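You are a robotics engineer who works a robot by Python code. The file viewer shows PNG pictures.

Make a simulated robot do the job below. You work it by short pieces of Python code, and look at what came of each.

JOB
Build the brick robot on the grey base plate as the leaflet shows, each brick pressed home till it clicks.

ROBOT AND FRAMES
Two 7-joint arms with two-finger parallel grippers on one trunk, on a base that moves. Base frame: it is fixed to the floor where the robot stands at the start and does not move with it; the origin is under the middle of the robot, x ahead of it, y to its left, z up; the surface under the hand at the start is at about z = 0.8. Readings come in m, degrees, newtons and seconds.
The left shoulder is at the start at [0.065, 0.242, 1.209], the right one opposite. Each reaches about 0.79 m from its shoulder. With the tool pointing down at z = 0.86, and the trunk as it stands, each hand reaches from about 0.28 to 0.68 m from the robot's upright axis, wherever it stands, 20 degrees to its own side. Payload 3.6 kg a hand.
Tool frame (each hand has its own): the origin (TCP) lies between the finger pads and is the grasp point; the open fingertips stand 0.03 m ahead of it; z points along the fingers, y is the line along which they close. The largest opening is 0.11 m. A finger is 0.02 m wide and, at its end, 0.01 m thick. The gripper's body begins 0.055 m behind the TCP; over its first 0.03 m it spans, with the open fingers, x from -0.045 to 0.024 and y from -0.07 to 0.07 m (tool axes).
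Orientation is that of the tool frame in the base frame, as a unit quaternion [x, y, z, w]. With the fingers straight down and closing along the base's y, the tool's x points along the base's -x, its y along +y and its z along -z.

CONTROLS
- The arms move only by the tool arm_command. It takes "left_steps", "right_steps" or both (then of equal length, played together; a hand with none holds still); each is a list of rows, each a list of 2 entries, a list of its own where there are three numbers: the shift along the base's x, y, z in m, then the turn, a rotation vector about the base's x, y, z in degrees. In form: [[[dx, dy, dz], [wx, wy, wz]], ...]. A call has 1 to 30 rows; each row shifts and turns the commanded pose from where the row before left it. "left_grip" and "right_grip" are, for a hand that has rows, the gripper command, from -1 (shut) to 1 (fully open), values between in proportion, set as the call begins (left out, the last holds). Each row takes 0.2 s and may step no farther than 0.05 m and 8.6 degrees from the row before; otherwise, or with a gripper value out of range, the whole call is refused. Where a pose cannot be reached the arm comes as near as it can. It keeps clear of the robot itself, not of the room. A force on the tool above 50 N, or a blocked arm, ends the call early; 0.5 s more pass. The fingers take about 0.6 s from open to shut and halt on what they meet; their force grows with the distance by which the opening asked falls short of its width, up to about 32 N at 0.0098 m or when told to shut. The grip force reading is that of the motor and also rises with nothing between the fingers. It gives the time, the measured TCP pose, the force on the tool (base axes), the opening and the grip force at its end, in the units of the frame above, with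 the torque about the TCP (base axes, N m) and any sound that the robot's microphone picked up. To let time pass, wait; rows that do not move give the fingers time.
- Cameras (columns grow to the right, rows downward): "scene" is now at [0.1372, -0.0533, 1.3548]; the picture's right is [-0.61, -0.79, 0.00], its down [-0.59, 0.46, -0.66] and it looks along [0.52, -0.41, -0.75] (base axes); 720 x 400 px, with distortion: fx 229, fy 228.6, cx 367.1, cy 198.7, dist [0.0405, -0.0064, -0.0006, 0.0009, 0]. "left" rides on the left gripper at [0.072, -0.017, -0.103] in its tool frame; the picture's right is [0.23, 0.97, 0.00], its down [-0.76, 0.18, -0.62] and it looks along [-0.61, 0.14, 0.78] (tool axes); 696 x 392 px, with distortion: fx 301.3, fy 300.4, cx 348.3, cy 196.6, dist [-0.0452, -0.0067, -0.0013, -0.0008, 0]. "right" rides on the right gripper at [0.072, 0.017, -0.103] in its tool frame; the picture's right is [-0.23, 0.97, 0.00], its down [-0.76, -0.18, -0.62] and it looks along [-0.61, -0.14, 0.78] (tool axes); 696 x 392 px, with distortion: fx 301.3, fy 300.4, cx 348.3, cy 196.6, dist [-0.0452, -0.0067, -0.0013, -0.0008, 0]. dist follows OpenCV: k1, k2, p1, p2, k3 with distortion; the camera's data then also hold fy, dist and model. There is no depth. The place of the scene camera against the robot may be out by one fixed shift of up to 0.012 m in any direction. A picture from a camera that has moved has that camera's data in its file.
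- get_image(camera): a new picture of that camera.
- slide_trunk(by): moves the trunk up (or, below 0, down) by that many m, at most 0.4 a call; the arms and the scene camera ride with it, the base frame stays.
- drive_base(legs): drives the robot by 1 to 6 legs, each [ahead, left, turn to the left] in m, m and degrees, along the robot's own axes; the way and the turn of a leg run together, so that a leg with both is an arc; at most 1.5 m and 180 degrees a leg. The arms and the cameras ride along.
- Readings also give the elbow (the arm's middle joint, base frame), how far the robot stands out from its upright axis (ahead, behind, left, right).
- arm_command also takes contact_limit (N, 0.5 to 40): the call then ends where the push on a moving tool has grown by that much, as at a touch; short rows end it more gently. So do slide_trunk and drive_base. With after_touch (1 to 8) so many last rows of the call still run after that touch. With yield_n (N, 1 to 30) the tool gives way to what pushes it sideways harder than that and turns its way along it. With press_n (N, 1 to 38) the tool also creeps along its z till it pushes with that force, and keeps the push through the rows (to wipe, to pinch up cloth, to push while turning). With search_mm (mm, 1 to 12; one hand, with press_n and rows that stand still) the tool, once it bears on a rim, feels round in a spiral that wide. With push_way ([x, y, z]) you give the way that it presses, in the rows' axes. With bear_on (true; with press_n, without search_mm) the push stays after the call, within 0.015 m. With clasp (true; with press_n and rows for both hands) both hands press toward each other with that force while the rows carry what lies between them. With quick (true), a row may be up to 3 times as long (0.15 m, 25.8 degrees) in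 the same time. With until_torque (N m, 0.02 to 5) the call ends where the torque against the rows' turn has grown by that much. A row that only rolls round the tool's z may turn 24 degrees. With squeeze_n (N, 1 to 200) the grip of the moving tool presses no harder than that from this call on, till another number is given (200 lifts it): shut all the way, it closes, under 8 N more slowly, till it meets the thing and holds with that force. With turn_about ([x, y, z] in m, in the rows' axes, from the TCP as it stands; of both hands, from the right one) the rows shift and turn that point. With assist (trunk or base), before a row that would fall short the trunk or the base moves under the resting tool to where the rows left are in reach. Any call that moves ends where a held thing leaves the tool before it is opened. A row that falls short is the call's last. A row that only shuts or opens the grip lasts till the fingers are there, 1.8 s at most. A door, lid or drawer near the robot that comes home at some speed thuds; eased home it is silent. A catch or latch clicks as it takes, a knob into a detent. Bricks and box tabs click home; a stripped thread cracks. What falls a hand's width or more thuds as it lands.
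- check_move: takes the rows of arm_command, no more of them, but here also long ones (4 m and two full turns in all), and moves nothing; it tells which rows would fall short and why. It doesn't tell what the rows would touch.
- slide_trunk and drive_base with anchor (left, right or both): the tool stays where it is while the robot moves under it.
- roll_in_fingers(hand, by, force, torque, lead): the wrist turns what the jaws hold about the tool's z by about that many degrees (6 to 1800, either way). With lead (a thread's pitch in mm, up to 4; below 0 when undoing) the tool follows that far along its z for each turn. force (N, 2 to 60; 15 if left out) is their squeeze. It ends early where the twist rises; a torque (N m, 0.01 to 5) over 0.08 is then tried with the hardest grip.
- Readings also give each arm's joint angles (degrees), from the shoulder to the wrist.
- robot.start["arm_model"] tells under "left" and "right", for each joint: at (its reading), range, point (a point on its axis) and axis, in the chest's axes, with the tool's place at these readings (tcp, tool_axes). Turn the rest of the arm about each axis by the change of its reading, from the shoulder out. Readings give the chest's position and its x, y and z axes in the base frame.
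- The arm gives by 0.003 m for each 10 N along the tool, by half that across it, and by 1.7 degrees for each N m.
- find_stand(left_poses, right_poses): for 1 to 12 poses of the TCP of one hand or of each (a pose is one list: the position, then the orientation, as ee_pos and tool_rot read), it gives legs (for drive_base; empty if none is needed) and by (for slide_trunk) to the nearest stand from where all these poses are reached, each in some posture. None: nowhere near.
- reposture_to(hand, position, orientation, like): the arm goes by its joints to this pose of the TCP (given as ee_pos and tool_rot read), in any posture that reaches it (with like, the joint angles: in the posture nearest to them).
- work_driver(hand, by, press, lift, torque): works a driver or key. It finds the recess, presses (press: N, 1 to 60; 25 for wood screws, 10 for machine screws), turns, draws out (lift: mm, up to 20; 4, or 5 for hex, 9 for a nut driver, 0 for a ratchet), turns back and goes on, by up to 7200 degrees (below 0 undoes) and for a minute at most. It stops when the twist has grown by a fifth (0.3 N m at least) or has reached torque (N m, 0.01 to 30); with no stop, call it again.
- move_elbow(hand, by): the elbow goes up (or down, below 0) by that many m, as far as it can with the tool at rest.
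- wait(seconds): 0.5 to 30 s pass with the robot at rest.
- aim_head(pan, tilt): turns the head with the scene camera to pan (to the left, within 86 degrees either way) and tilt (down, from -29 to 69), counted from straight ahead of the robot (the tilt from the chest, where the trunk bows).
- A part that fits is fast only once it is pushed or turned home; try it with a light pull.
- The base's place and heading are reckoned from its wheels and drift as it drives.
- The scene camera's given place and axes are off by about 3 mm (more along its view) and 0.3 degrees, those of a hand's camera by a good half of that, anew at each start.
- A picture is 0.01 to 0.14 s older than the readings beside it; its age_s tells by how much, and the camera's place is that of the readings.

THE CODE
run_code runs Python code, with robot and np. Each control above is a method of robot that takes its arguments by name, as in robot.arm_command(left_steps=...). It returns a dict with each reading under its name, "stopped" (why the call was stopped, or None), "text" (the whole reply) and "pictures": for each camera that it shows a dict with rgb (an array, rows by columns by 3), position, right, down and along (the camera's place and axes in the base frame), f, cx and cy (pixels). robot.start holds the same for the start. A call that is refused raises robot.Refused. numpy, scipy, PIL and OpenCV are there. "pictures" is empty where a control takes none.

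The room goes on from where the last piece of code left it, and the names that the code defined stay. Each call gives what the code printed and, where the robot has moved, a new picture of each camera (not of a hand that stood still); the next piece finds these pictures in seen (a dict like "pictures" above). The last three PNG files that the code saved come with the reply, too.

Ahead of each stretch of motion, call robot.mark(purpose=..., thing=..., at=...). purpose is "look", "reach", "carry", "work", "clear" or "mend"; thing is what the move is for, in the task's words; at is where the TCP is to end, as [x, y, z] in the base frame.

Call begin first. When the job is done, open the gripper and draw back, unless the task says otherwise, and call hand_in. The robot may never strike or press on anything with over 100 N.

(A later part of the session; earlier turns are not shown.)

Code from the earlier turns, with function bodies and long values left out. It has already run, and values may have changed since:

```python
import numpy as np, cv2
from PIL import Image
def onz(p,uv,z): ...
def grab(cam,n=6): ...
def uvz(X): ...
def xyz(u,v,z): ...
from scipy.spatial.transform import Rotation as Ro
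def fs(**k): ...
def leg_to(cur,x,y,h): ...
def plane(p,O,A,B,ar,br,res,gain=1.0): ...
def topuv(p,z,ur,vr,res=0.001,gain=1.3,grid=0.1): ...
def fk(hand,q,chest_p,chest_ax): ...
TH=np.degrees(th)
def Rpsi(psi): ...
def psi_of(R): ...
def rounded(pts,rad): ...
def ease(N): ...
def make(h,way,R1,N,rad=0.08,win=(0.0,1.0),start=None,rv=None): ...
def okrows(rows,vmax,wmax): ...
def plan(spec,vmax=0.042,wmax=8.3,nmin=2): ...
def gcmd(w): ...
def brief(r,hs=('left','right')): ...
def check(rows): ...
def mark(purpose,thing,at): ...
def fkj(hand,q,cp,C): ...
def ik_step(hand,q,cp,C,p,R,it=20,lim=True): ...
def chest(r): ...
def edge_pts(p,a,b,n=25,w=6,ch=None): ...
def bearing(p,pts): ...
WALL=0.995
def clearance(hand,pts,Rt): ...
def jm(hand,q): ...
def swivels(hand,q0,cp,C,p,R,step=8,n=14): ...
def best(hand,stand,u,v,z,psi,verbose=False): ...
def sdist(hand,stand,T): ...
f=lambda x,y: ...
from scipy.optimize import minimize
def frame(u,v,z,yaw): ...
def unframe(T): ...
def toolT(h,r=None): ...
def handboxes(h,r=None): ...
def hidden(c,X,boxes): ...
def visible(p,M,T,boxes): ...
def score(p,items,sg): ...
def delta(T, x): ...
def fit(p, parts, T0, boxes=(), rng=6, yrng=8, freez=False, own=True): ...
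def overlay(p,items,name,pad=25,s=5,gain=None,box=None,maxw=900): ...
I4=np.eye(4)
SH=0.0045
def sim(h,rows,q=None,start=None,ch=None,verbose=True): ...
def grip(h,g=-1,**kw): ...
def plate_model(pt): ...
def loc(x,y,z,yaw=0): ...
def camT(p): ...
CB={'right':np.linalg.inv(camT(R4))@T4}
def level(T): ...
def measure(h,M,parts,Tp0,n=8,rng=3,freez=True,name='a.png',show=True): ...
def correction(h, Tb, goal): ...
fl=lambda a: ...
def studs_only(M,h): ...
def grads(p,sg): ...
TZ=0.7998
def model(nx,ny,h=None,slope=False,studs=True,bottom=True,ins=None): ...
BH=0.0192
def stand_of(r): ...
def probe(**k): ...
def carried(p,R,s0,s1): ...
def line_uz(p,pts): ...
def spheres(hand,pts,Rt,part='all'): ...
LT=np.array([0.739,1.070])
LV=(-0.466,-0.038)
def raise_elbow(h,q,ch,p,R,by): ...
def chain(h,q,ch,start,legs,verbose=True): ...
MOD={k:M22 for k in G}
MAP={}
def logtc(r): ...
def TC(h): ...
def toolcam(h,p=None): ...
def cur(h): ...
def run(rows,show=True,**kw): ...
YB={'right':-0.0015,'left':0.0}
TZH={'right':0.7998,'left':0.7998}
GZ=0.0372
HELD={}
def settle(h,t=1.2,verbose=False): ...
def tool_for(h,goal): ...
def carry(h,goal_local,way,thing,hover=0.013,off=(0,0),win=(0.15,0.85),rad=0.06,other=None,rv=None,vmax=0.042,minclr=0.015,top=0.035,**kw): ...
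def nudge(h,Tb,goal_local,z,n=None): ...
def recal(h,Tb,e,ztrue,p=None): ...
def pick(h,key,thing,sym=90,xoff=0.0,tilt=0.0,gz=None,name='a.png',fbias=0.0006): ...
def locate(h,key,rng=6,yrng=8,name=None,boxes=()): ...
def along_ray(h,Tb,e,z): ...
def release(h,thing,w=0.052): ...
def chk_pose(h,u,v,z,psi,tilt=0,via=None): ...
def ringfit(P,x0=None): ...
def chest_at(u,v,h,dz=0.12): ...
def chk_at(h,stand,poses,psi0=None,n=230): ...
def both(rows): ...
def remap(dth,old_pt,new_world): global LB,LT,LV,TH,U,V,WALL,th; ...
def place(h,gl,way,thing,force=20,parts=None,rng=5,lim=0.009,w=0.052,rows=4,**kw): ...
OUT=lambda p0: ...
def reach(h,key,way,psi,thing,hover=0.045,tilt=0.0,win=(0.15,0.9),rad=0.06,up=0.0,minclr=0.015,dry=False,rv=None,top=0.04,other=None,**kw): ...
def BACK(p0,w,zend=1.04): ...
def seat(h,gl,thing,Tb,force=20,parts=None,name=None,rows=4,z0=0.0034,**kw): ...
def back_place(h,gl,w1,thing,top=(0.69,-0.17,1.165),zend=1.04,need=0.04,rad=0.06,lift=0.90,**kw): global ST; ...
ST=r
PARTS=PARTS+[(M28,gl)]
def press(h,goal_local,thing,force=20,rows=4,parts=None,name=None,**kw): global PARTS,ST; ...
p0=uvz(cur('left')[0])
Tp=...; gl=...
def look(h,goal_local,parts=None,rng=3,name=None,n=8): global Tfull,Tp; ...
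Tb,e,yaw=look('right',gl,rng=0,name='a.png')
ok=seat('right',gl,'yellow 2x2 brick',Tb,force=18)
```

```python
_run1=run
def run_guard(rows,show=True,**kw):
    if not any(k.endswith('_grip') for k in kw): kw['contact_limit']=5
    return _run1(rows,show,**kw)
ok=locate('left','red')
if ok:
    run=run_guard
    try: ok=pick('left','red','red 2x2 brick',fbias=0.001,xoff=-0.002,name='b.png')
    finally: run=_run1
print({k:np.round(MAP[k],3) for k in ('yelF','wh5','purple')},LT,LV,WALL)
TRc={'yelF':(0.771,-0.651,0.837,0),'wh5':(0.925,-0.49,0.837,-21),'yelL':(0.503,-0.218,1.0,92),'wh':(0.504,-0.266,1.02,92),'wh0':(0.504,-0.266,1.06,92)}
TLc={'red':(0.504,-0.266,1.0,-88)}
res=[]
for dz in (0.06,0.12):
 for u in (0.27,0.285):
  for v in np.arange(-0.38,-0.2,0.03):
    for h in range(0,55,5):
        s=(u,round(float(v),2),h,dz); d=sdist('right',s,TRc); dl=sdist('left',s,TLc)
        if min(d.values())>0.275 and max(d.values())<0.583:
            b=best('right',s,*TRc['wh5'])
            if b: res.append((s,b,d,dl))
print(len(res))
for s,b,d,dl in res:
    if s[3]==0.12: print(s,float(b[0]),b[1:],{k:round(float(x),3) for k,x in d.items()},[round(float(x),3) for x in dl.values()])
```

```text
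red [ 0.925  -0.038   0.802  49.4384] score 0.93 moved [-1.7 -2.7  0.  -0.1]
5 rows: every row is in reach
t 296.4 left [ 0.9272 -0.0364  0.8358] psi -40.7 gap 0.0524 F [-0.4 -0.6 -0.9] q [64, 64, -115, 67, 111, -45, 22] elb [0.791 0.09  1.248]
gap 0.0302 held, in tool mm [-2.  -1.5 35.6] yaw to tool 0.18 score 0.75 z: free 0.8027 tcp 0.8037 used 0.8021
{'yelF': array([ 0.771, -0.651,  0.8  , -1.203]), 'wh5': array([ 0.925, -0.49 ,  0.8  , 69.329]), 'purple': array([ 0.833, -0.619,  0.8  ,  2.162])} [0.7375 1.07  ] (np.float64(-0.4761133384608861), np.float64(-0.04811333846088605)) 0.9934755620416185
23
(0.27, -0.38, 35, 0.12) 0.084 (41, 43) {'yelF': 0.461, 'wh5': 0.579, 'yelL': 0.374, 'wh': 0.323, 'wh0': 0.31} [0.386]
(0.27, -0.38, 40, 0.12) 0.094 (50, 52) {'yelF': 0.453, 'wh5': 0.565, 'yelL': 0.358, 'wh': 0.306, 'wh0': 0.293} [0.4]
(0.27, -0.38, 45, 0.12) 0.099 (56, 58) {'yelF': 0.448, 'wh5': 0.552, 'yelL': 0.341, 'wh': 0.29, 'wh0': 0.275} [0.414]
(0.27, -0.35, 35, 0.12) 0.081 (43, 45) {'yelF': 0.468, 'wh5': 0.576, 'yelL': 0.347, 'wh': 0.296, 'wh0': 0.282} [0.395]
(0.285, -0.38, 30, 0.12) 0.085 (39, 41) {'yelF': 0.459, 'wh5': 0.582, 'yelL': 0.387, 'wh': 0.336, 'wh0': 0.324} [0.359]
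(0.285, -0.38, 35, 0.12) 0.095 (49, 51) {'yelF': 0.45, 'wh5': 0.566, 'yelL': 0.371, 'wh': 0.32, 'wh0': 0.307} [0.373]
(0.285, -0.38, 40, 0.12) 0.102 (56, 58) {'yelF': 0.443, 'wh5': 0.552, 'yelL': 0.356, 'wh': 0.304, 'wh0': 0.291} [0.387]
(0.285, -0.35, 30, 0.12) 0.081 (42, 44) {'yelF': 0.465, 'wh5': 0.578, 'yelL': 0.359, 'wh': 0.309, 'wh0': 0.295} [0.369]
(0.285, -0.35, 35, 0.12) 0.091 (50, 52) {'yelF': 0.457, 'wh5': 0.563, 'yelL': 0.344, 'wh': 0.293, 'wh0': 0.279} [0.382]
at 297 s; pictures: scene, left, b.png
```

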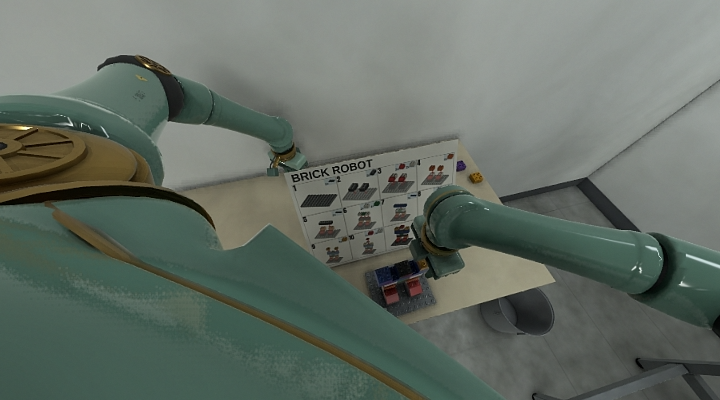

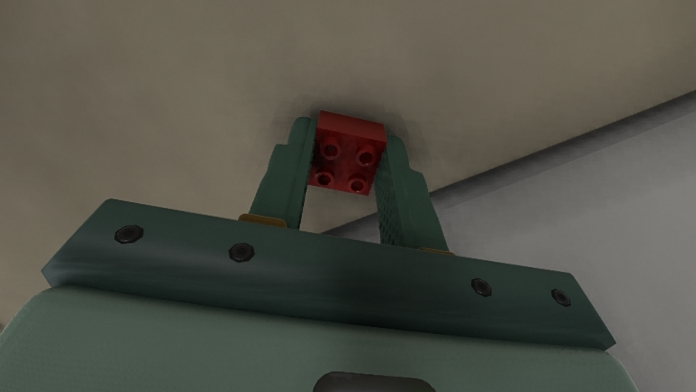

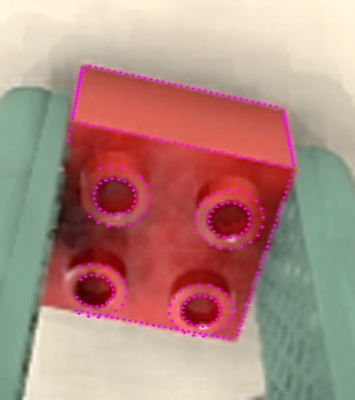

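```python
FS=(0.279,-0.371,37)
pl0,Rl0=cur('left'); pr0,Rr0=cur('right'); a=uvz(pl0); b=uvz(pr0)
rows=plan({'left':dict(way=[xyz(a[0]-0.003,a[1],0.885),xyz(0.88,0.01,0.93)],R1=Rl0,start=(pl0,Rl0),rad=0.03),'right':dict(way=[pr0+[0,0,0.085]],R1=Rr0,start=(pr0,Rr0))})
q,ll=sim('left',rows['left']); q,lr=sim('right',rows['right'])
def sweep(leg):
    s0=stand_of(ST); mn=[]
    for f_ in np.linspace(0,1,15):
        t=np.radians(leg[2]*f_)+1e-9; Vm=np.array([[np.sin(t)/t,-(1-np.cos(t))/t],[(1-np.cos(t))/t,np.sin(t)/t]]); d=Vm@np.array(leg[:2])*f_; a=np.radians(s0[2])
        s=(s0[0]+d[0]*np.cos(a)-d[1]*np.sin(a),s0[1]+d[0]*np.sin(a)+d[1]*np.cos(a),s0[2]+leg[2]*f_)
        mn.append([s[0]]+[c for h in ('left','right') for c in clearance(h,*fkj(h,ST[h+'_joint angles'],*chest_at(*s))[:2])])
    mn=np.array(mn); print('max u',mn[:,0].max(),'clear',mn[:,1:].min(0)); return mn
if check(rows) and ll[:,0].min()>0.03:
    mark('clear','yellow 2x2 brick',pr0+[0,0,0.085]); r=run(rows); settle('right')
    tg=xyz(FS[0],FS[1],0); leg=leg_to(ST['robot x, y, heading'],tg[0],tg[1],FS[2]+TH); print(leg)
    mn=sweep(leg)
    if mn[:,1:].min()>0.03 and mn[:,0].max()<0.293:
        mark('reach','second yellow brick',xyz(0.771,-0.651,0.837))
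        r=robot.drive_base(legs=[leg]); ST=r; brief(r); print(stand_of(r))
        if not r['stopped']:
            r=robot.aim_head(pan=-20,tilt=58); ST=r; settle('right')
```

```text
sim left leaflet 0.087 (row 4) wall 0.013 err 0.0000 jm 29 [  79.   86. -117.   97.   98.  -57.   38.] elb [0.7578 0.1907 1.3107]
sim right leaflet 0.113 (row 0) wall 0.420 err 0.0000 jm 30 [  85.    7.  -98.  111.  111. -102.   -6.] elb [ 0.3169 -0.5326  1.2876]
5 rows: every row is in reach
t 298.5 left [0.8806 0.01   0.9305] psi -40.7 gap 0.0302 F [ 0.4 -0.1  0.8] q [76, 86, -114, 97, 98, -57, 37] elb [0.756 0.19  1.312]
t 298.5 right [ 0.5065 -0.315   1.0636] psi 92.3 gap 0.0523 F [0.5 0.4 0.4] q [85, 6, -98, 110, 111, -101, -6] elb [ 0.317 -0.535  1.292]
[0.02081756254885129, -0.2954005395841812, 86.75]
max u 0.2899869375006498 clear [0.0939 0.0546 0.1275 0.2337]
t 302.8 stopped None chest [ 0.2929 -0.3681  1.3353] trunk [-0.449, 0.314]
  left [0.1837 0.2184 0.9302] psi 47.31 lean [0.26 0.02] gap 0.0302 gf 32.0 F [ 0.2  0.3 -0.2] T [-0.02 -0.01  0.02] 
    q [76.0, 86.9, -114.3, 97.4, 98.1, -57.7, 37.9] elb [-0.0011  0.1021  1.3121]
  right [ 0.496  -0.167   1.0634] psi -179.67 lean [0.23 0.03] gap 0.0523 gf 0.0 F [-0.1  0.5  0.5] T [ 0.01 -0.01  0.  ] 
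    q [85.4, 6.8, -98.6, 110.7, 111.0, -101.0, -6.0] elb [ 0.7067 -0.3635  1.2901]
  * cut short : leg 1
(np.float64(0.28040531764946547), np.float64(-0.3820967257565843), np.float64(38.25))
at 304 s; pictures: scene, right, left
```

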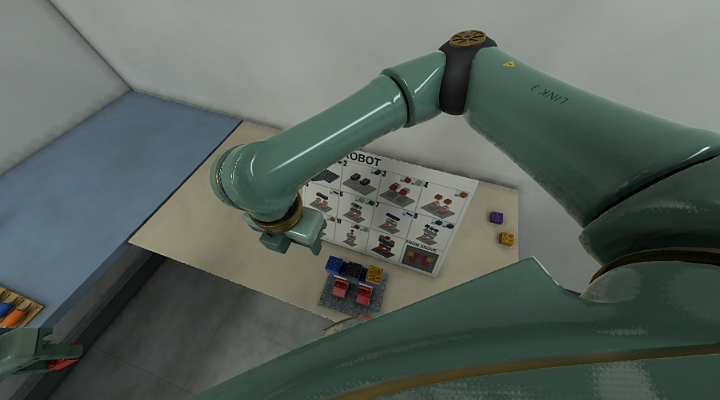

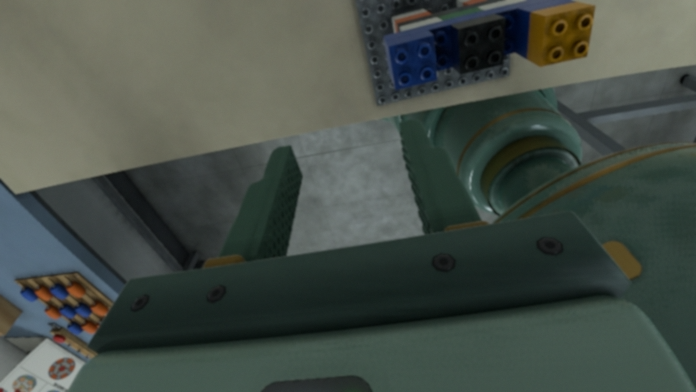

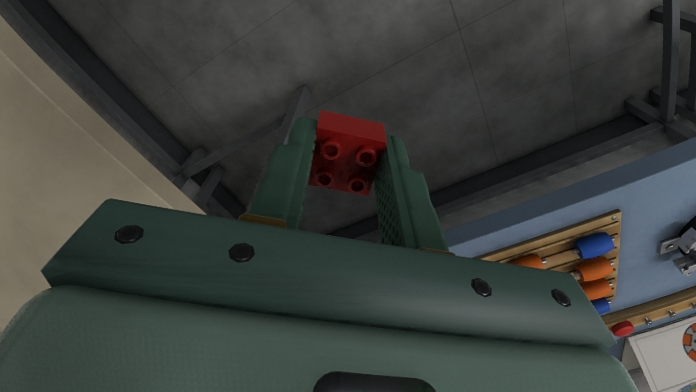

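```python
pr=grab('right',8); S7=grab('scene',8)
u_=unframe(Tp); print(u_)
T3,s,it3=fit(S7,PARTS,frame(u_[0]-0.004,u_[1],0.805,u_[3]),rng=15,yrng=0); print('plate scene',unframe(T3),s)
T2,s,it2=fit(pr,PARTS,frame(unframe(T3)[0]+0.003,unframe(T3)[1],0.805,unframe(T3)[3]),handboxes('right'),rng=9,yrng=0); print('plate hand',unframe(T2),s)
overlay(pr,it2,'a.png',s=4,maxw=900)
for k in ('yelF','purple'):
    T_,s,_=fit(S7,[(MOD[k],I4)],frame(MAP[k][0],MAP[k][1],TZ,MAP[k][3]),rng=18,yrng=0); print(k,MAP[k],np.round(unframe(T_)-MAP[k],4),round(s,2))
e=uvz(onz(pr,edge_pts(pr,(30,190),(380,123),8,5),0.7995)); print('table front',e[:,:2].T)
print('right leg foot',uvz(onz(pr,[(690,82)],0.0)),'left leg foot',uvz(onz(pr,[(195,262)],0.0)))
Image.fromarray(topuv(S7,0.819,(0.35,1.05),(-0.75,0.5),0.001)).save('b.png')
```

```text
[ 0.4889 -0.2669  0.8046  1.8222]
plate scene [ 0.4831 -0.2634  0.805   1.7417] 0.7600621786562973
plate hand [ 0.4847 -0.2649  0.805   1.5137] 0.7157718239937327
yelF [ 0.7707 -0.6508  0.7998 -1.2029] [-0.0101  0.0023  0.      0.7017] 1.0
purple [ 0.8334 -0.6186  0.7998  2.1623] [-0.0073 -0.0002  0.      1.4646] 1.09
table front [[ 0.4088  0.4072  0.4056  0.4042  0.4025  0.3892  0.3999  0.3984]
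 [ 0.3867  0.279   0.1853  0.1006  0.0225 -0.0486 -0.1204 -0.187 ]]
right leg foot [[-0.0656 -1.4908  0.    ]] left leg foot [[-0.6315  1.045   0.    ]]
at 304 s; pictures: a.png, b.png
```

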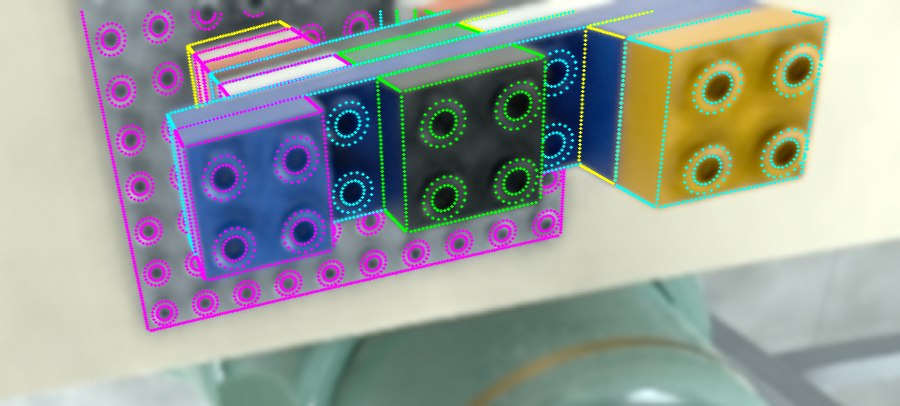

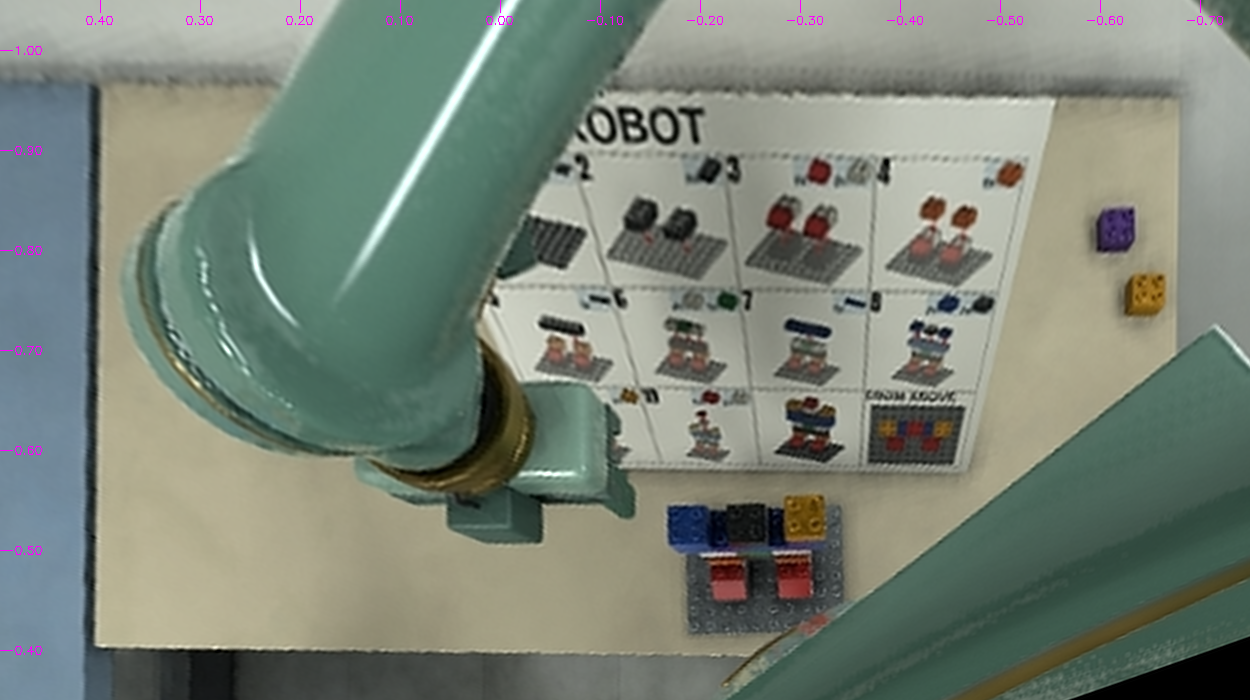

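```python
w_=xyz(0.486,-0.265,0.8); remap(-0.6,(0.4875,-0.2665),w_); Tp=T2; print(unframe(Tp),stand_of(ST))
ok=reach('right','yelF',[(0.59,-0.26,1.11),(0.70,-0.42,1.165),(0.772,-0.59,1.10),(0.771,-0.645,0.99)],MAP['yelF'][3]+90,'second yellow brick',win=(0.0,0.8),rad=0.07,minclr=0.025)
if ok and locate('right','yelF',rng=7.5): ok=pick('right','yelF','second yellow brick',fbias=0.0006,name='b.png')
```

```text
map shift [0.0012 0.0066]
[ 0.4875 -0.2598  0.805   2.1137] (np.float64(0.28426778770300043), np.float64(-0.37907032972054394), np.float64(38.75))
sim right leaflet 0.035 (row 10) wall 0.153 err 0.0000 jm 1 [  80.   79. -145.   95.   79.  -27.  -13.] elb [ 0.7073 -0.7337  1.2946]
22 rows: every row is in reach
t 308.9 right [ 0.772  -0.6459  0.8806] psi 88.8 gap 0.0523 F [-0.2 -0.1 -0.6] q [82, 89, -135, 103, 81, -41, -15] elb [ 0.673 -0.774  1.31 ]
yelF [ 0.7737 -0.6424  0.7995 -0.3957] score 0.77 moved [1.8 1.7 0.  0.8]
4 rows: every row is in reach
t 309.9 right [ 0.7739 -0.6416  0.839 ] psi 89.5 gap 0.0523 F [-0.8 -0.3  0.4] q [68, 80, -130, 95, 80, -31, -15] elb [ 0.697 -0.744  1.286]
gap 0.0307 held, in tool mm [ 0.8 -0.5 38.8] yaw to tool -0.03 score 0.66 z: free 0.7988 tcp 0.7982 used 0.7986
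at 311 s; pictures: scene, right, b.png
```

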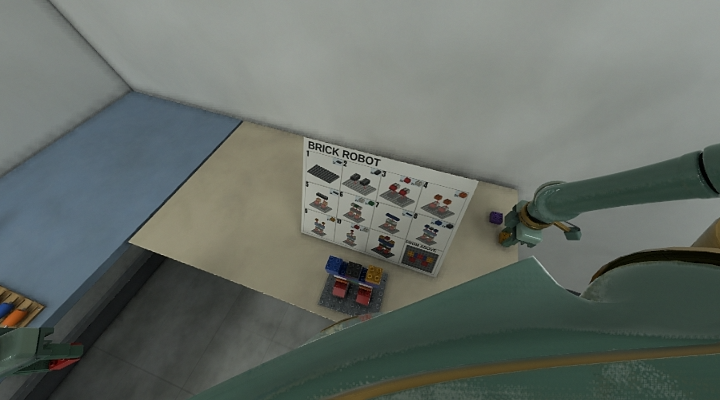

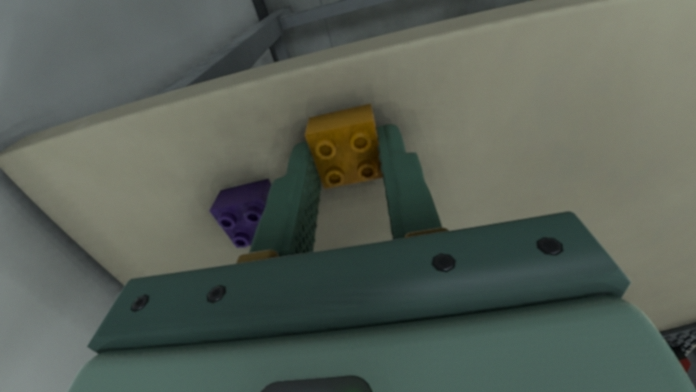

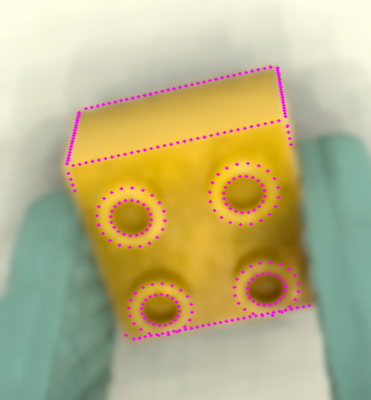

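```python
def back_place2(h,gl,w1,top,down,thing,need=0.04,rad=0.07,**kw):
    global ST
    p0,R0=cur(h); Tt=tool_for(h,Tp@gl); Rg=Ro.from_matrix(Tt[:3,:3])
    rv=(Rg*R0.inv()).as_rotvec(degrees=True); R1=Ro.from_rotvec(rv*0.6,degrees=True)*R0
    rows=plan({h:dict(way=[xyz(*w) for w in w1]+[xyz(*top)],R1=R1,win=(0.35,1.0),rad=rad,start=(p0,R0))})
    q,log=sim(h,rows[h])
    if log[:,0].min()<min(0.025,log[0,0]-0.002) or log[:,1].min()<min(0.015,log[0,1]-0.002) or q[1]>88 or not check(rows): print('NOT RUN'); return False
    mark('carry',thing,Tt[:3,3]); r=run(rows)
    if r['stopped']: return False
    def clr(q):
        rows=plan({h:dict(way=[xyz(*w) for w in down]+[Tt[:3,3]+[0,0,0.05],Tt[:3,3]],R1=Rg,win=(0,0.7),rad=0.07,start=cur(h))})
        return sim(h,rows[h],q,verbose=False)[1][:,0].min()
    q0=np.array(ST[h+'_joint angles'],float); c=clr(q0); print('clearance on the way down %.3f'%c)
    if c<need:
        for by in (0.04,0.07,0.10,0.13,0.16,0.19):
            q1,dz=raise_elbow(h,q0,chest(ST),*cur(h),by); c=clr(q1)
            if c>=need+0.012: break
        print('elbow up',by,round(c,3)); r=robot.move_elbow(hand=h,by=by); ST=r; settle(h)
    return place(h,gl,down,thing,win=(0,0.7),hover=0.013,rad=0.07,minclr=0.03,**kw)
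gl=loc(0.016,0.048,7*BH,90); a=uvz(cur('right')[0])
ok=back_place2('right',gl,[(a[0],a[1],0.90),(0.79,-0.61,1.0),(0.78,-0.56,1.15)],(0.69,-0.385,1.165),[(0.58,-0.25,1.11)],'second yellow brick',force=18)
```

```text
sim right leaflet 0.054 (row 11) wall 0.137 err 0.0000 jm 7 [  94.   68.  -87.  136.  130. -113.   53.] elb [ 0.7491 -0.6684  1.3406]
15 rows: every row is in reach
t 314.3 right [ 0.6908 -0.3846  1.1691] psi 90.9 gap 0.0303 F [-0.  -0.3 -0.4] q [85, 67, -77, 136, 132, -118, 56] elb [ 0.751 -0.666  1.325]
clearance on the way down 0.060
sim right leaflet 0.061 (row 1) wall 0.168 err 0.0000 jm 8 [  65.   15.  -95.  116.   96. -110.   84.] elb [ 0.707  -0.415   1.1921]
10 rows: every row is in reach
t 316.7 right [ 0.5007 -0.2092  0.9898] psi 92.4 gap 0.0303 F [ 0.2  0.9 -0.2] q [66, 14, -95, 116, 97, -110, 85] elb [ 0.709 -0.411  1.187]
  off goal mm [-5.06 -0.41 10.72] yaw 0.21 | top shift [-0.01  0.01] slip [ 0.08 -0.03] | scores 0.80 0.67 plate [ 0.4917 -0.259   0.8048  2.0953]
  off goal mm [0.56 0.   3.99] yaw 0.11 | top shift [-0.03 -0.03] slip [0.09 0.07] | scores 0.75 0.59 plate [ 0.4906 -0.2587  0.8047  2.1804]
    F [-0.4  0.3 -0.1]
    slide [-1.01 -0.    0.  ] 0.0
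  off goal mm [-0.27 -0.41  3.21] yaw 0.33 | top shift [-0.13 -0.15] slip [ 0.09 -0.02] | scores 0.79 0.62 plate [ 0.491  -0.2571  0.8059  1.8214]
    F [1.5 0.2 3.6]
t 318.9 right [ 0.5044 -0.2094  0.9785] psi 92.3 gap 0.0303 F [ 2.8 -2.5 18.3] q [64, 15, -95, 115, 95, -109, 82] elb [ 0.708 -0.414  1.184]
   STOPPED: None HEARD: click
  off goal mm [-0.33 -0.65  0.6 ] yaw 0.22 | top shift [-0.21  0.07] slip [ 0.09 -0.1 ] | scores 0.75 0.66 plate [ 0.4922 -0.2586  0.8052  1.9742]
HOME yelF
unloaded F [0.5 0.5 1.3] opened 0.0525 [ 0.5041 -0.2091  0.9791]
at 320 s; pictures: scene, right, a.png
```

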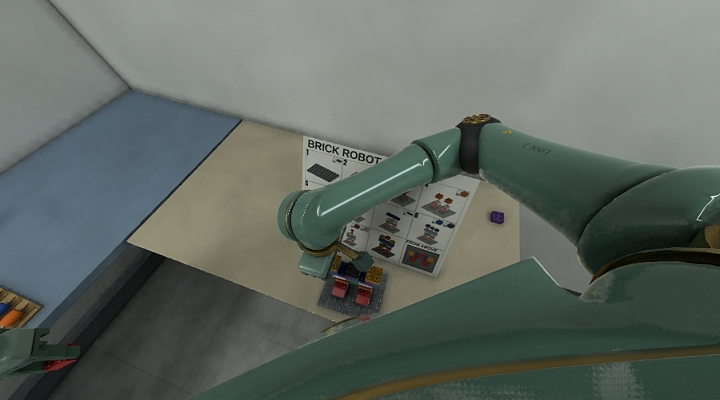

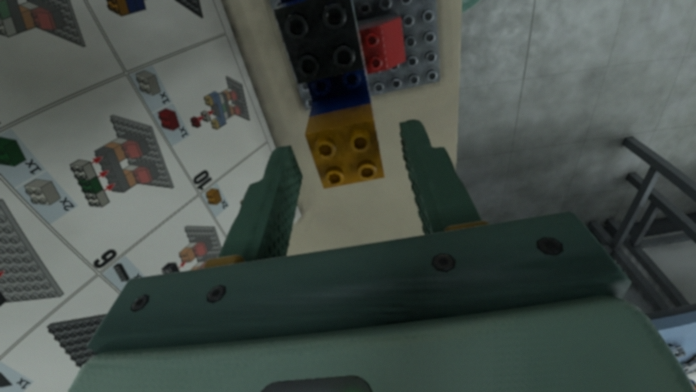

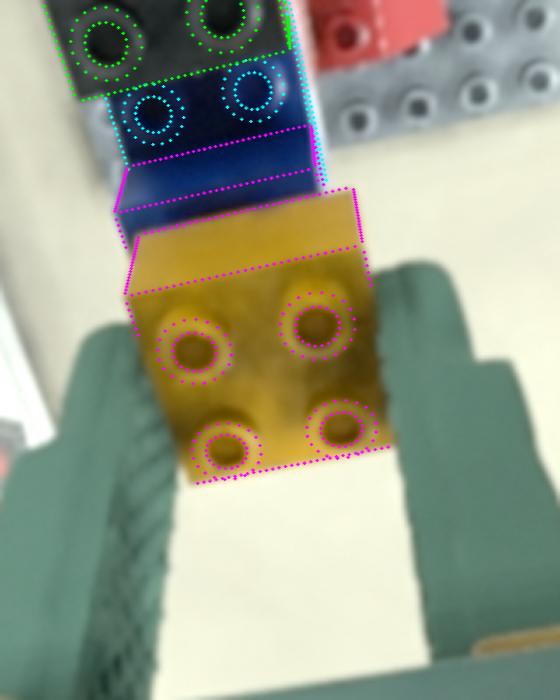

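```python
print(MAP.get('wh5'), HELD, uvz(cur('right')[0]) if 'uvz' in globals() else None)
```

```text
[ 0.9261 -0.4838  0.7998 69.3294] {'right': 'yelF', 'left': 'red'} [ 0.5048 -0.2095  0.9785]
at 320 s; pictures: none, as the robot has not moved
```

```python
from PIL import Image
for c in ['scene','right']:
    p=robot.get_image(camera=c)['pictures'][c]
    im=Image.fromarray(p['rgb']); im=im.resize((im.width*2,im.height*2),Image.LANCZOS); im.save(c+'_now.png')
print(ST['right_joint angles'], ST['left_joint angles'])
print({k:np.round(v,3) for k,v in MAP.items() if k in('wh5','red','purple','pur')})
```

```text
[64.9, 15.3, -95.6, 115.2, 95.1, -109.3, 82.8] [75.9, 87.6, -113.3, 98.2, 98.2, -58.8, 38.2]
{'red': array([ 0.926, -0.031,  0.802, 49.438]), 'wh5': array([ 0.926, -0.484,  0.8  , 69.329]), 'purple': array([ 0.835, -0.612,  0.8  ,  2.162])}
at 320 s; pictures: scene_now.png, right_now.png
```

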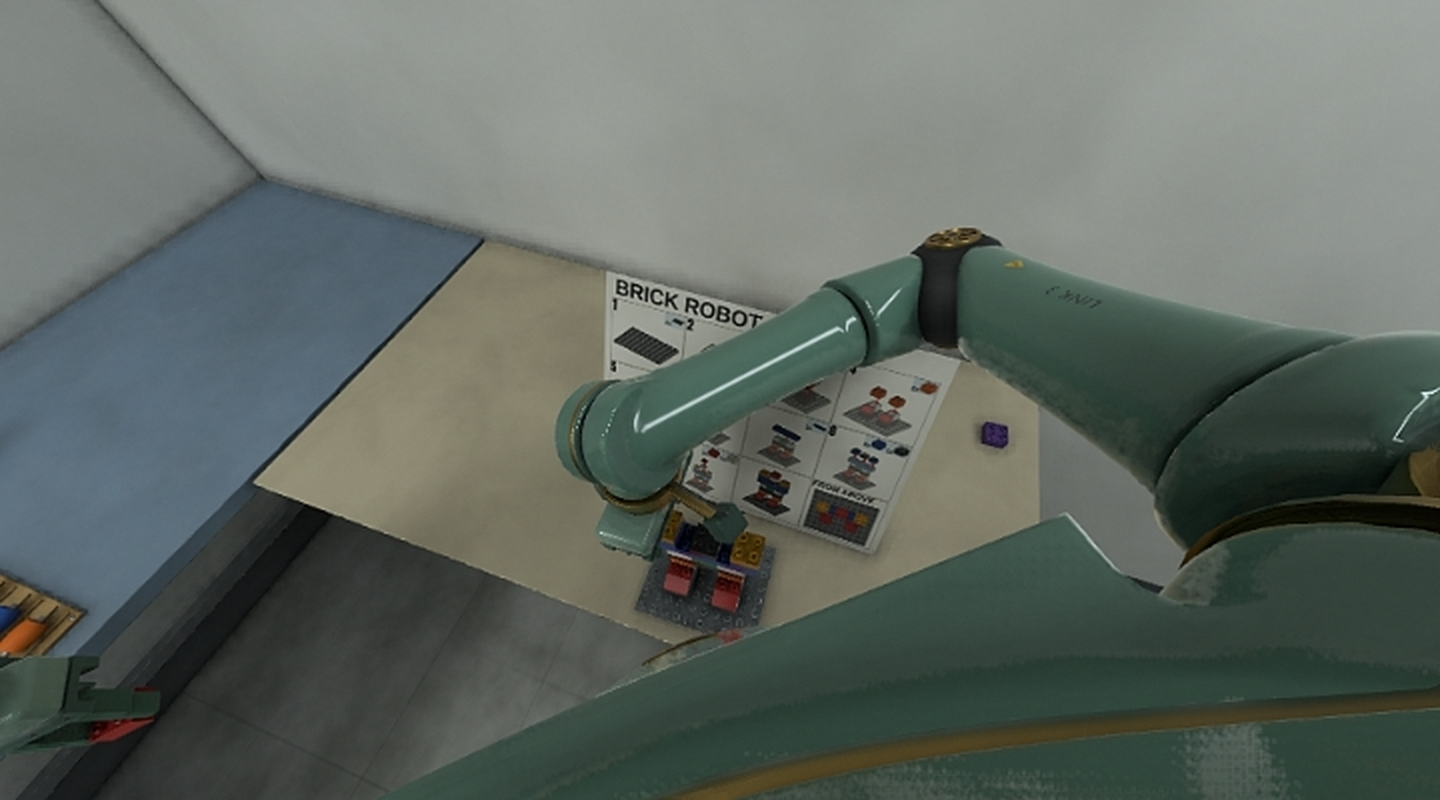

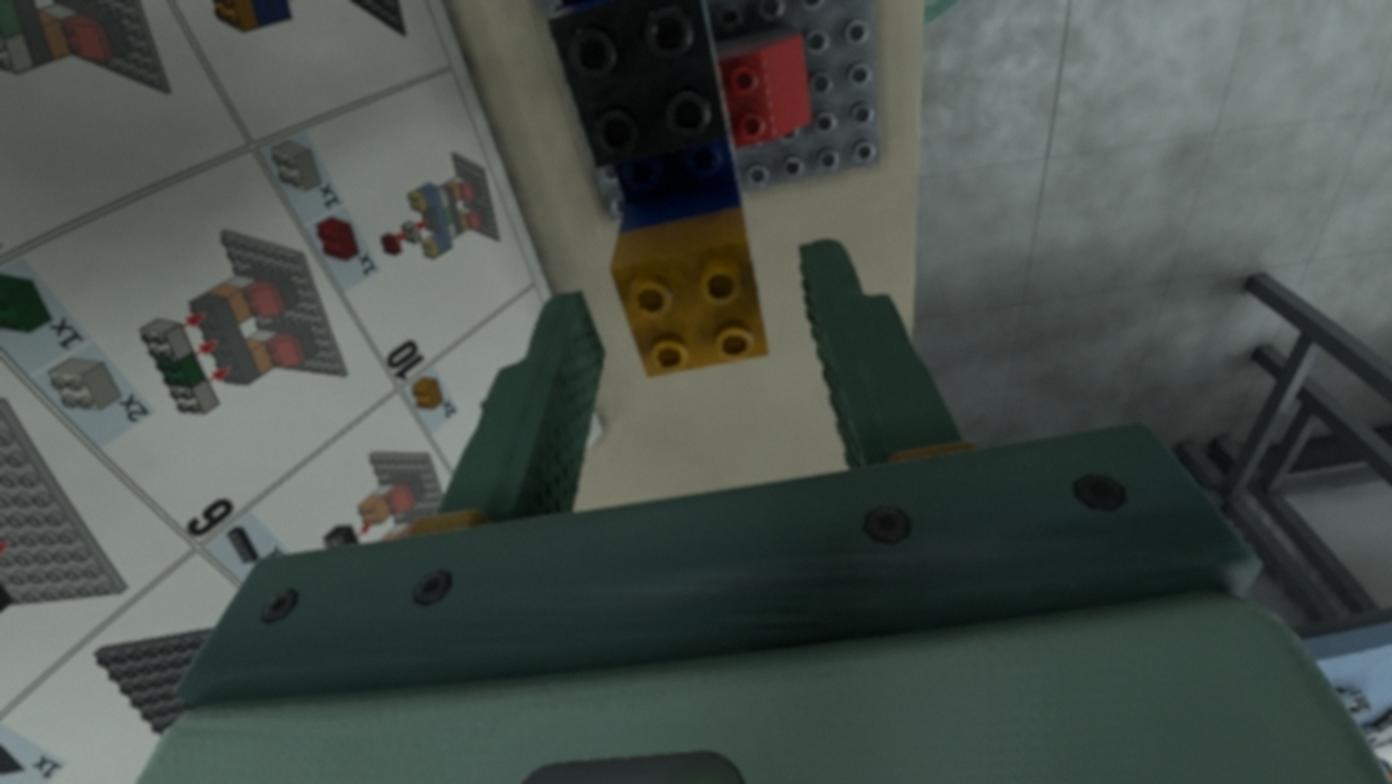

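```python
print(GZ,TZ,TZH,YB)
b=MAP['wh5'].copy(); ps=b[3]-90
sh=uvz(Rpsi(ps).as_matrix()[:,0]*0.02) if False else None
print(Rpsi(ps).as_matrix().round(3), xyz(1,0,0)-xyz(0,0,0))
ok=reach('right','wh5',[(0.504,-0.209,1.045),(0.59,-0.26,1.11),(0.70,-0.40,1.165),(0.89,-0.48,1.15)],ps,'white 2x2 brick',dry=True,win=(0.12,0.62),rad=0.07)
```

```text
0.0372 0.7998 {'right': 0.7995, 'left': 0.802} {'right': -0.001, 'left': -0.0016}
[[-0.805  0.594  0.   ]
 [ 0.594  0.805  0.   ]
 [ 0.     0.    -1.   ]] [ 0.9625 -0.2714  0.    ]
sim right leaflet 0.054 (row 16) wall 0.014 err 0.0000 jm 7 [ 59.  53. -97.  56. 107. -59.  79.] elb [ 0.7425 -0.6136  1.2094]
37 rows: every row is in reach
NOT RUN
at 320 s; pictures: scene
```

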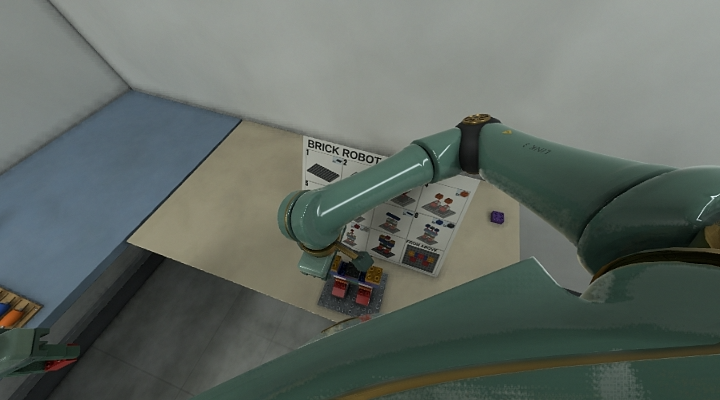

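```python
assert run is _run1
b=MAP['wh5'].copy(); ps=b[3]-90
a=np.radians(ps)
MAP['wh5']=b+np.array([-0.018*np.cos(a),-0.018*np.sin(a),0,0])
try:
    ok=reach('right','wh5',[(0.504,-0.209,1.045),(0.59,-0.26,1.11),(0.70,-0.40,1.165),(0.875,-0.475,1.15)],ps,'white 2x2 brick',win=(0.12,0.62),rad=0.07)
finally:
    MAP['wh5']=b
print(ok, uvz(cur('right')[0]), psi_of(cur('right')[1]), ST['right_joint angles'], uvz(np.array(ST['right_elbow'])) if 'right_elbow' in ST else '')
if ok: print(locate('right','wh5',rng=10,name='c.png'))
```

```text
sim right leaflet 0.054 (row 16) wall 0.031 err 0.0000 jm 7 [ 59.  54. -98.  62. 104. -58.  85.] elb [ 0.7424 -0.6218  1.2145]
37 rows: every row is in reach
t 328.1 right [ 0.9108 -0.4769  0.8833] psi -20.6 gap 0.0525 F [-0.2  1.   0.3] q [64, 60, -97, 72, 102, -64, 91] elb [ 0.745 -0.646  1.246]
True [ 0.9073 -0.4773  0.8814] -20.68354544316128 [64.0, 60.6, -97.4, 72.4, 102.9, -64.3, 91.1] [ 0.7451 -0.6458  1.2455]
wh5 [ 0.9283 -0.4855  0.7995 68.9509] score 0.91 moved [ 2.2 -1.7  0.  -0.4]
True
at 328 s; pictures: scene, right, c.png
```

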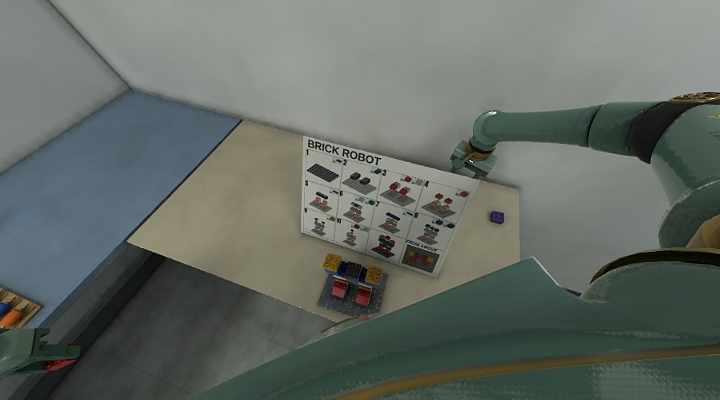

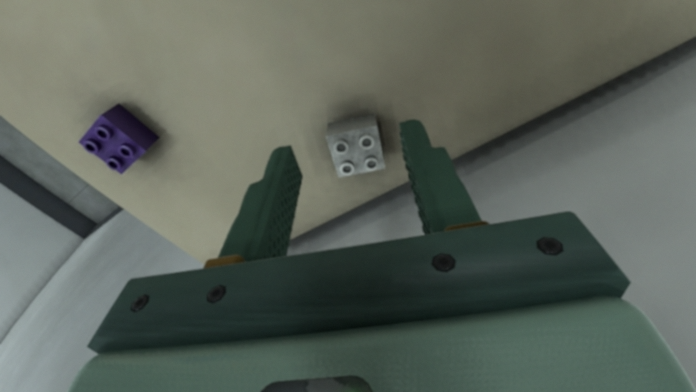

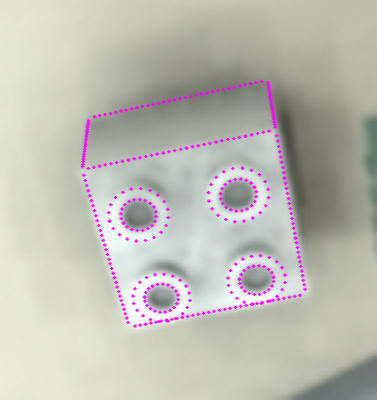

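```python
run=run_guard
try:
    ok=pick('right','wh5','white 2x2 brick',fbias=0.0008,xoff=-0.002)
finally:
    run=_run1
print(ok, HELD, uvz(cur('right')[0]), ST['right_contact_force'])
```

```text
5 rows: every row is in reach
t 330.6 right [ 0.9277 -0.4831  0.8375] psi -21.1 gap 0.0525 F [ 0.5 -0.3  0.3] q [58, 53, -94, 56, 106, -59, 80] elb [ 0.744 -0.615  1.206]
gap 0.0304 held, in tool mm [-3.6 -0.6 37.7] yaw to tool -0.67 score 0.65 z: free 0.7994 tcp 0.7990 used 0.7990
True {'right': 'wh5', 'left': 'red'} [ 0.9277 -0.4825  0.8367] [0.1, -0.4, 0.8]
at 331 s; pictures: scene, right, a.png
```

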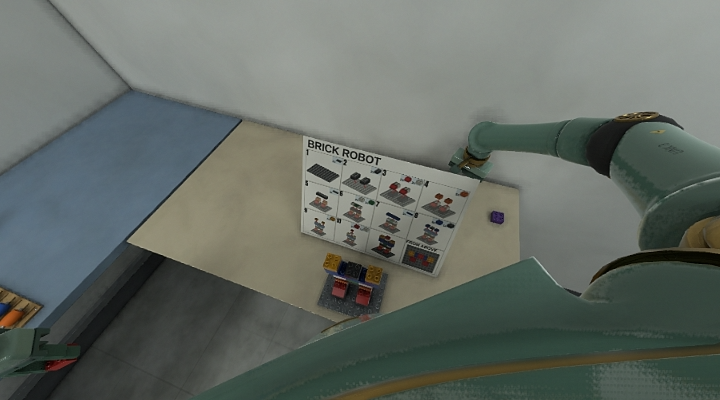

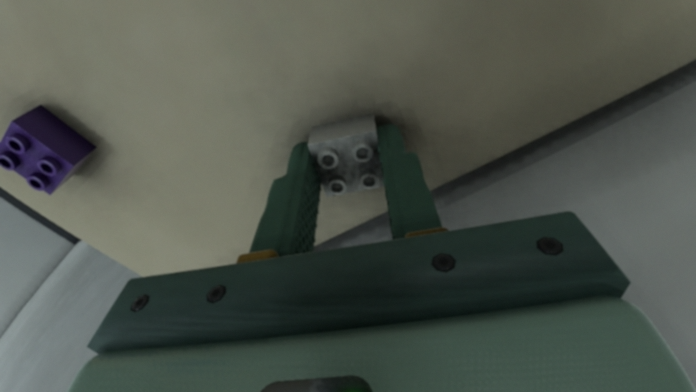

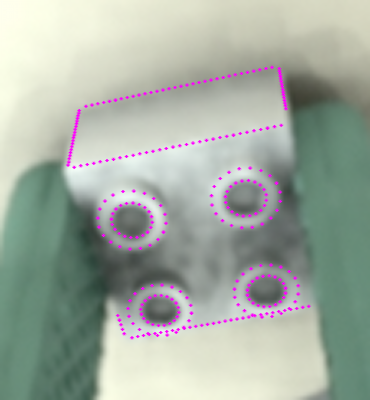

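```python
for M,Tl in PARTS[-7:]:
    print(np.round(Tl[:3,3]/[0.016,0.016,BH],2), np.round(M['box'][1]*1e3,1))
gl=loc(0.016,0,7*BH,90); print(np.round(gl[:3,3]/[0.016,0.016,BH],2))
h='right'; p0,R0=cur(h); Tt=tool_for(h,Tp@gl); Rg=Ro.from_matrix(Tt[:3,:3]); print(uvz(Tt[:3,3]),psi_of(Rg),unframe(Tp))
rv=(Rg*R0.inv()).as_rotvec(degrees=True); R1=Ro.from_rotvec(rv*0.6,degrees=True)*R0
w1=[(0.925,-0.482,0.87),(0.885,-0.478,0.97),(0.865,-0.47,1.155)]; top=(0.69,-0.385,1.165); down=[(0.58,-0.27,1.11)]
rows=plan({h:dict(way=[xyz(*w) for w in w1]+[xyz(*top)],R1=R1,win=(0.35,1.0),rad=0.07,start=(p0,R0))})
q,log=sim(h,rows[h]); print(np.round(log[:,[0,1,3]],3).T); check(rows)
rows2=plan({h:dict(way=[xyz(*w) for w in down]+[Tt[:3,3]+[0,0,0.05],Tt[:3,3]],R1=Rg,win=(0,0.7),rad=0.07,start=(xyz(*top),R1))})
q2,log2=sim(h,rows2[h],q,start=(xyz(*top),R1)); print(np.round(log2[:,[0,1,3]],3).T)
```

```text
[1. 2. 4.] [15.4 15.4 19.2]
[1. 0. 5.] [63.4 15.4 19.2]
[ 1. -3.  6.] [15.4 15.4 19.2]
[1. 0. 6.] [15.4 15.4 19.2]
[1. 3. 6.] [15.4 15.4 19.2]
[ 1. -3.  7.] [15.4 15.4 19.2]
[1. 3. 7.] [15.4 15.4 19.2]
[1. 0. 7.]
[ 0.5078 -0.2618  0.9773] 92.6459834371899 [ 0.492  -0.2585  0.8052  1.9742]
sim right leaflet 0.050 (row 5) wall 0.014 err 0.0000 jm 7 [  95.   68.  -87.  137.  132. -113.   98.] elb [ 0.7488 -0.6692  1.3379]
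[[ 0.104  0.109  0.087  0.065  0.051  0.05   0.06   0.078  0.101  0.113  0.102  0.086  0.068  0.056  0.056  0.056  0.06   0.062]
 [ 0.014  0.019  0.028  0.039  0.049  0.056  0.061  0.065  0.069  0.076  0.09   0.113  0.14   0.168  0.193  0.197  0.193  0.191]
 [51.84  51.088 50.441 50.242 50.519 49.951 45.992 43.051 40.811 38.57  34.902 29.822 24.401 19.328 14.739 10.662  8.121  7.289]]
18 rows: every row is in reach
sim right leaflet 0.056 (row 11) wall 0.164 err 0.0000 jm 6 [  64.   23.  -99.  126.   92. -109.   86.] elb [ 0.7258 -0.4534  1.1841]
[[ 0.062  0.062  0.068  0.078  0.09   0.102  0.112  0.119  0.102  0.077  0.061  0.056]
 [ 0.187  0.178  0.17   0.165  0.164  0.168  0.175  0.184  0.194  0.205  0.212  0.214]
 [ 6.936  6.407  6.424  7.232  8.512  9.824 10.889 11.555 12.791 15.109 17.339 18.216]]
at 331 s; pictures: scene
```

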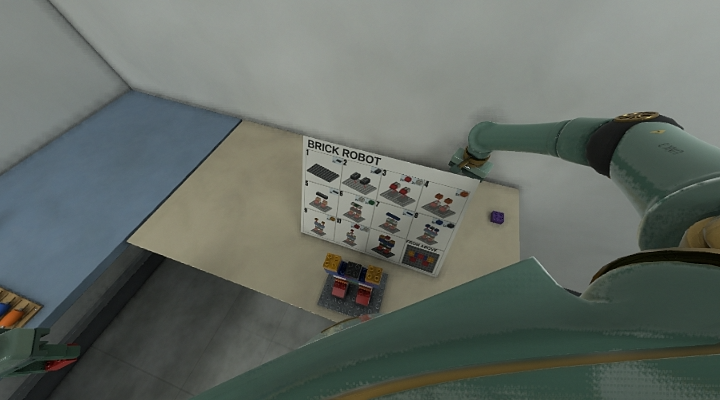

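```python
ok=back_place2('right',gl,w1,top=top,down=down,thing='white 2x2 brick',force=18)
print(ok, uvz(cur('right')[0]), unframe(Tp))
```

```text
sim right leaflet 0.050 (row 5) wall 0.014 err 0.0000 jm 7 [  95.   68.  -87.  137.  132. -113.   98.] elb [ 0.7488 -0.6692  1.3379]
18 rows: every row is in reach
t 335.3 right [ 0.6883 -0.3856  1.1674] psi 47.2 gap 0.0304 F [ 0.4 -0.7 -0.5] q [96, 68, -88, 137, 131, -112, 97] elb [ 0.75  -0.67   1.339]
clearance on the way down 0.059
sim right leaflet 0.064 (row 0) wall 0.164 err 0.0000 jm 6 [  67.   23.  -99.  127.   94. -108.   87.] elb [ 0.7306 -0.4479  1.1971]
12 rows: every row is in reach
t 338.3 right [ 0.5109 -0.259   0.9919] psi 92.4 gap 0.0304 F [-0.8 -0.6  0.3] q [68, 22, -99, 127, 95, -108, 87] elb [ 0.731 -0.447  1.198]
  off goal mm [ 3.85  0.22 13.86] yaw -0.09 | top shift [ 0.01 -0.1 ] slip [0.13 0.07] | scores 0.82 0.66 plate [ 0.4905 -0.2585  0.8057  1.9459]
  off goal mm [0.98 0.58 4.38] yaw 0.08 | top shift [-0.01 -0.05] slip [0.19 0.08] | scores 0.86 0.65 plate [ 0.4904 -0.2578  0.8057  1.662 ]
    F [0.6 1.8 4.4]
  recal shift mm [ 0.01  0.03 -0.05]
    slide [-0.99 -0.61  0.12] 0.0
  off goal mm [-0.28 -0.04  3.71] yaw 0.03 | top shift [0.43 0.06] slip [0.24 0.2 ] | scores 0.80 0.66 plate [ 0.4895 -0.2586  0.8058  1.8691]
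    F [0.5 0.  0.5]
t 340.7 right [ 0.5063 -0.2609  0.9784] psi 92.4 gap 0.0304 F [ 2.1 -2.5 15.7] q [66, 22, -100, 125, 92, -107, 86] elb [ 0.728 -0.446  1.19 ]
   STOPPED: None HEARD: click
  off goal mm [-0.3  -0.15  0.62] yaw -0.02 | top shift [0.11 0.03] slip [0.25 0.22] | scores 0.79 0.68 plate [ 0.4914 -0.2588  0.8049  1.7913]
HOME wh5
unloaded F [ 1.2 -0.3  4.2] opened 0.0524 [ 0.5068 -0.2612  0.978 ]
True [ 0.504  -0.2606  0.977 ] [ 0.4915 -0.2588  0.8049  1.7913]
at 342 s; pictures: scene, right, a.png
```

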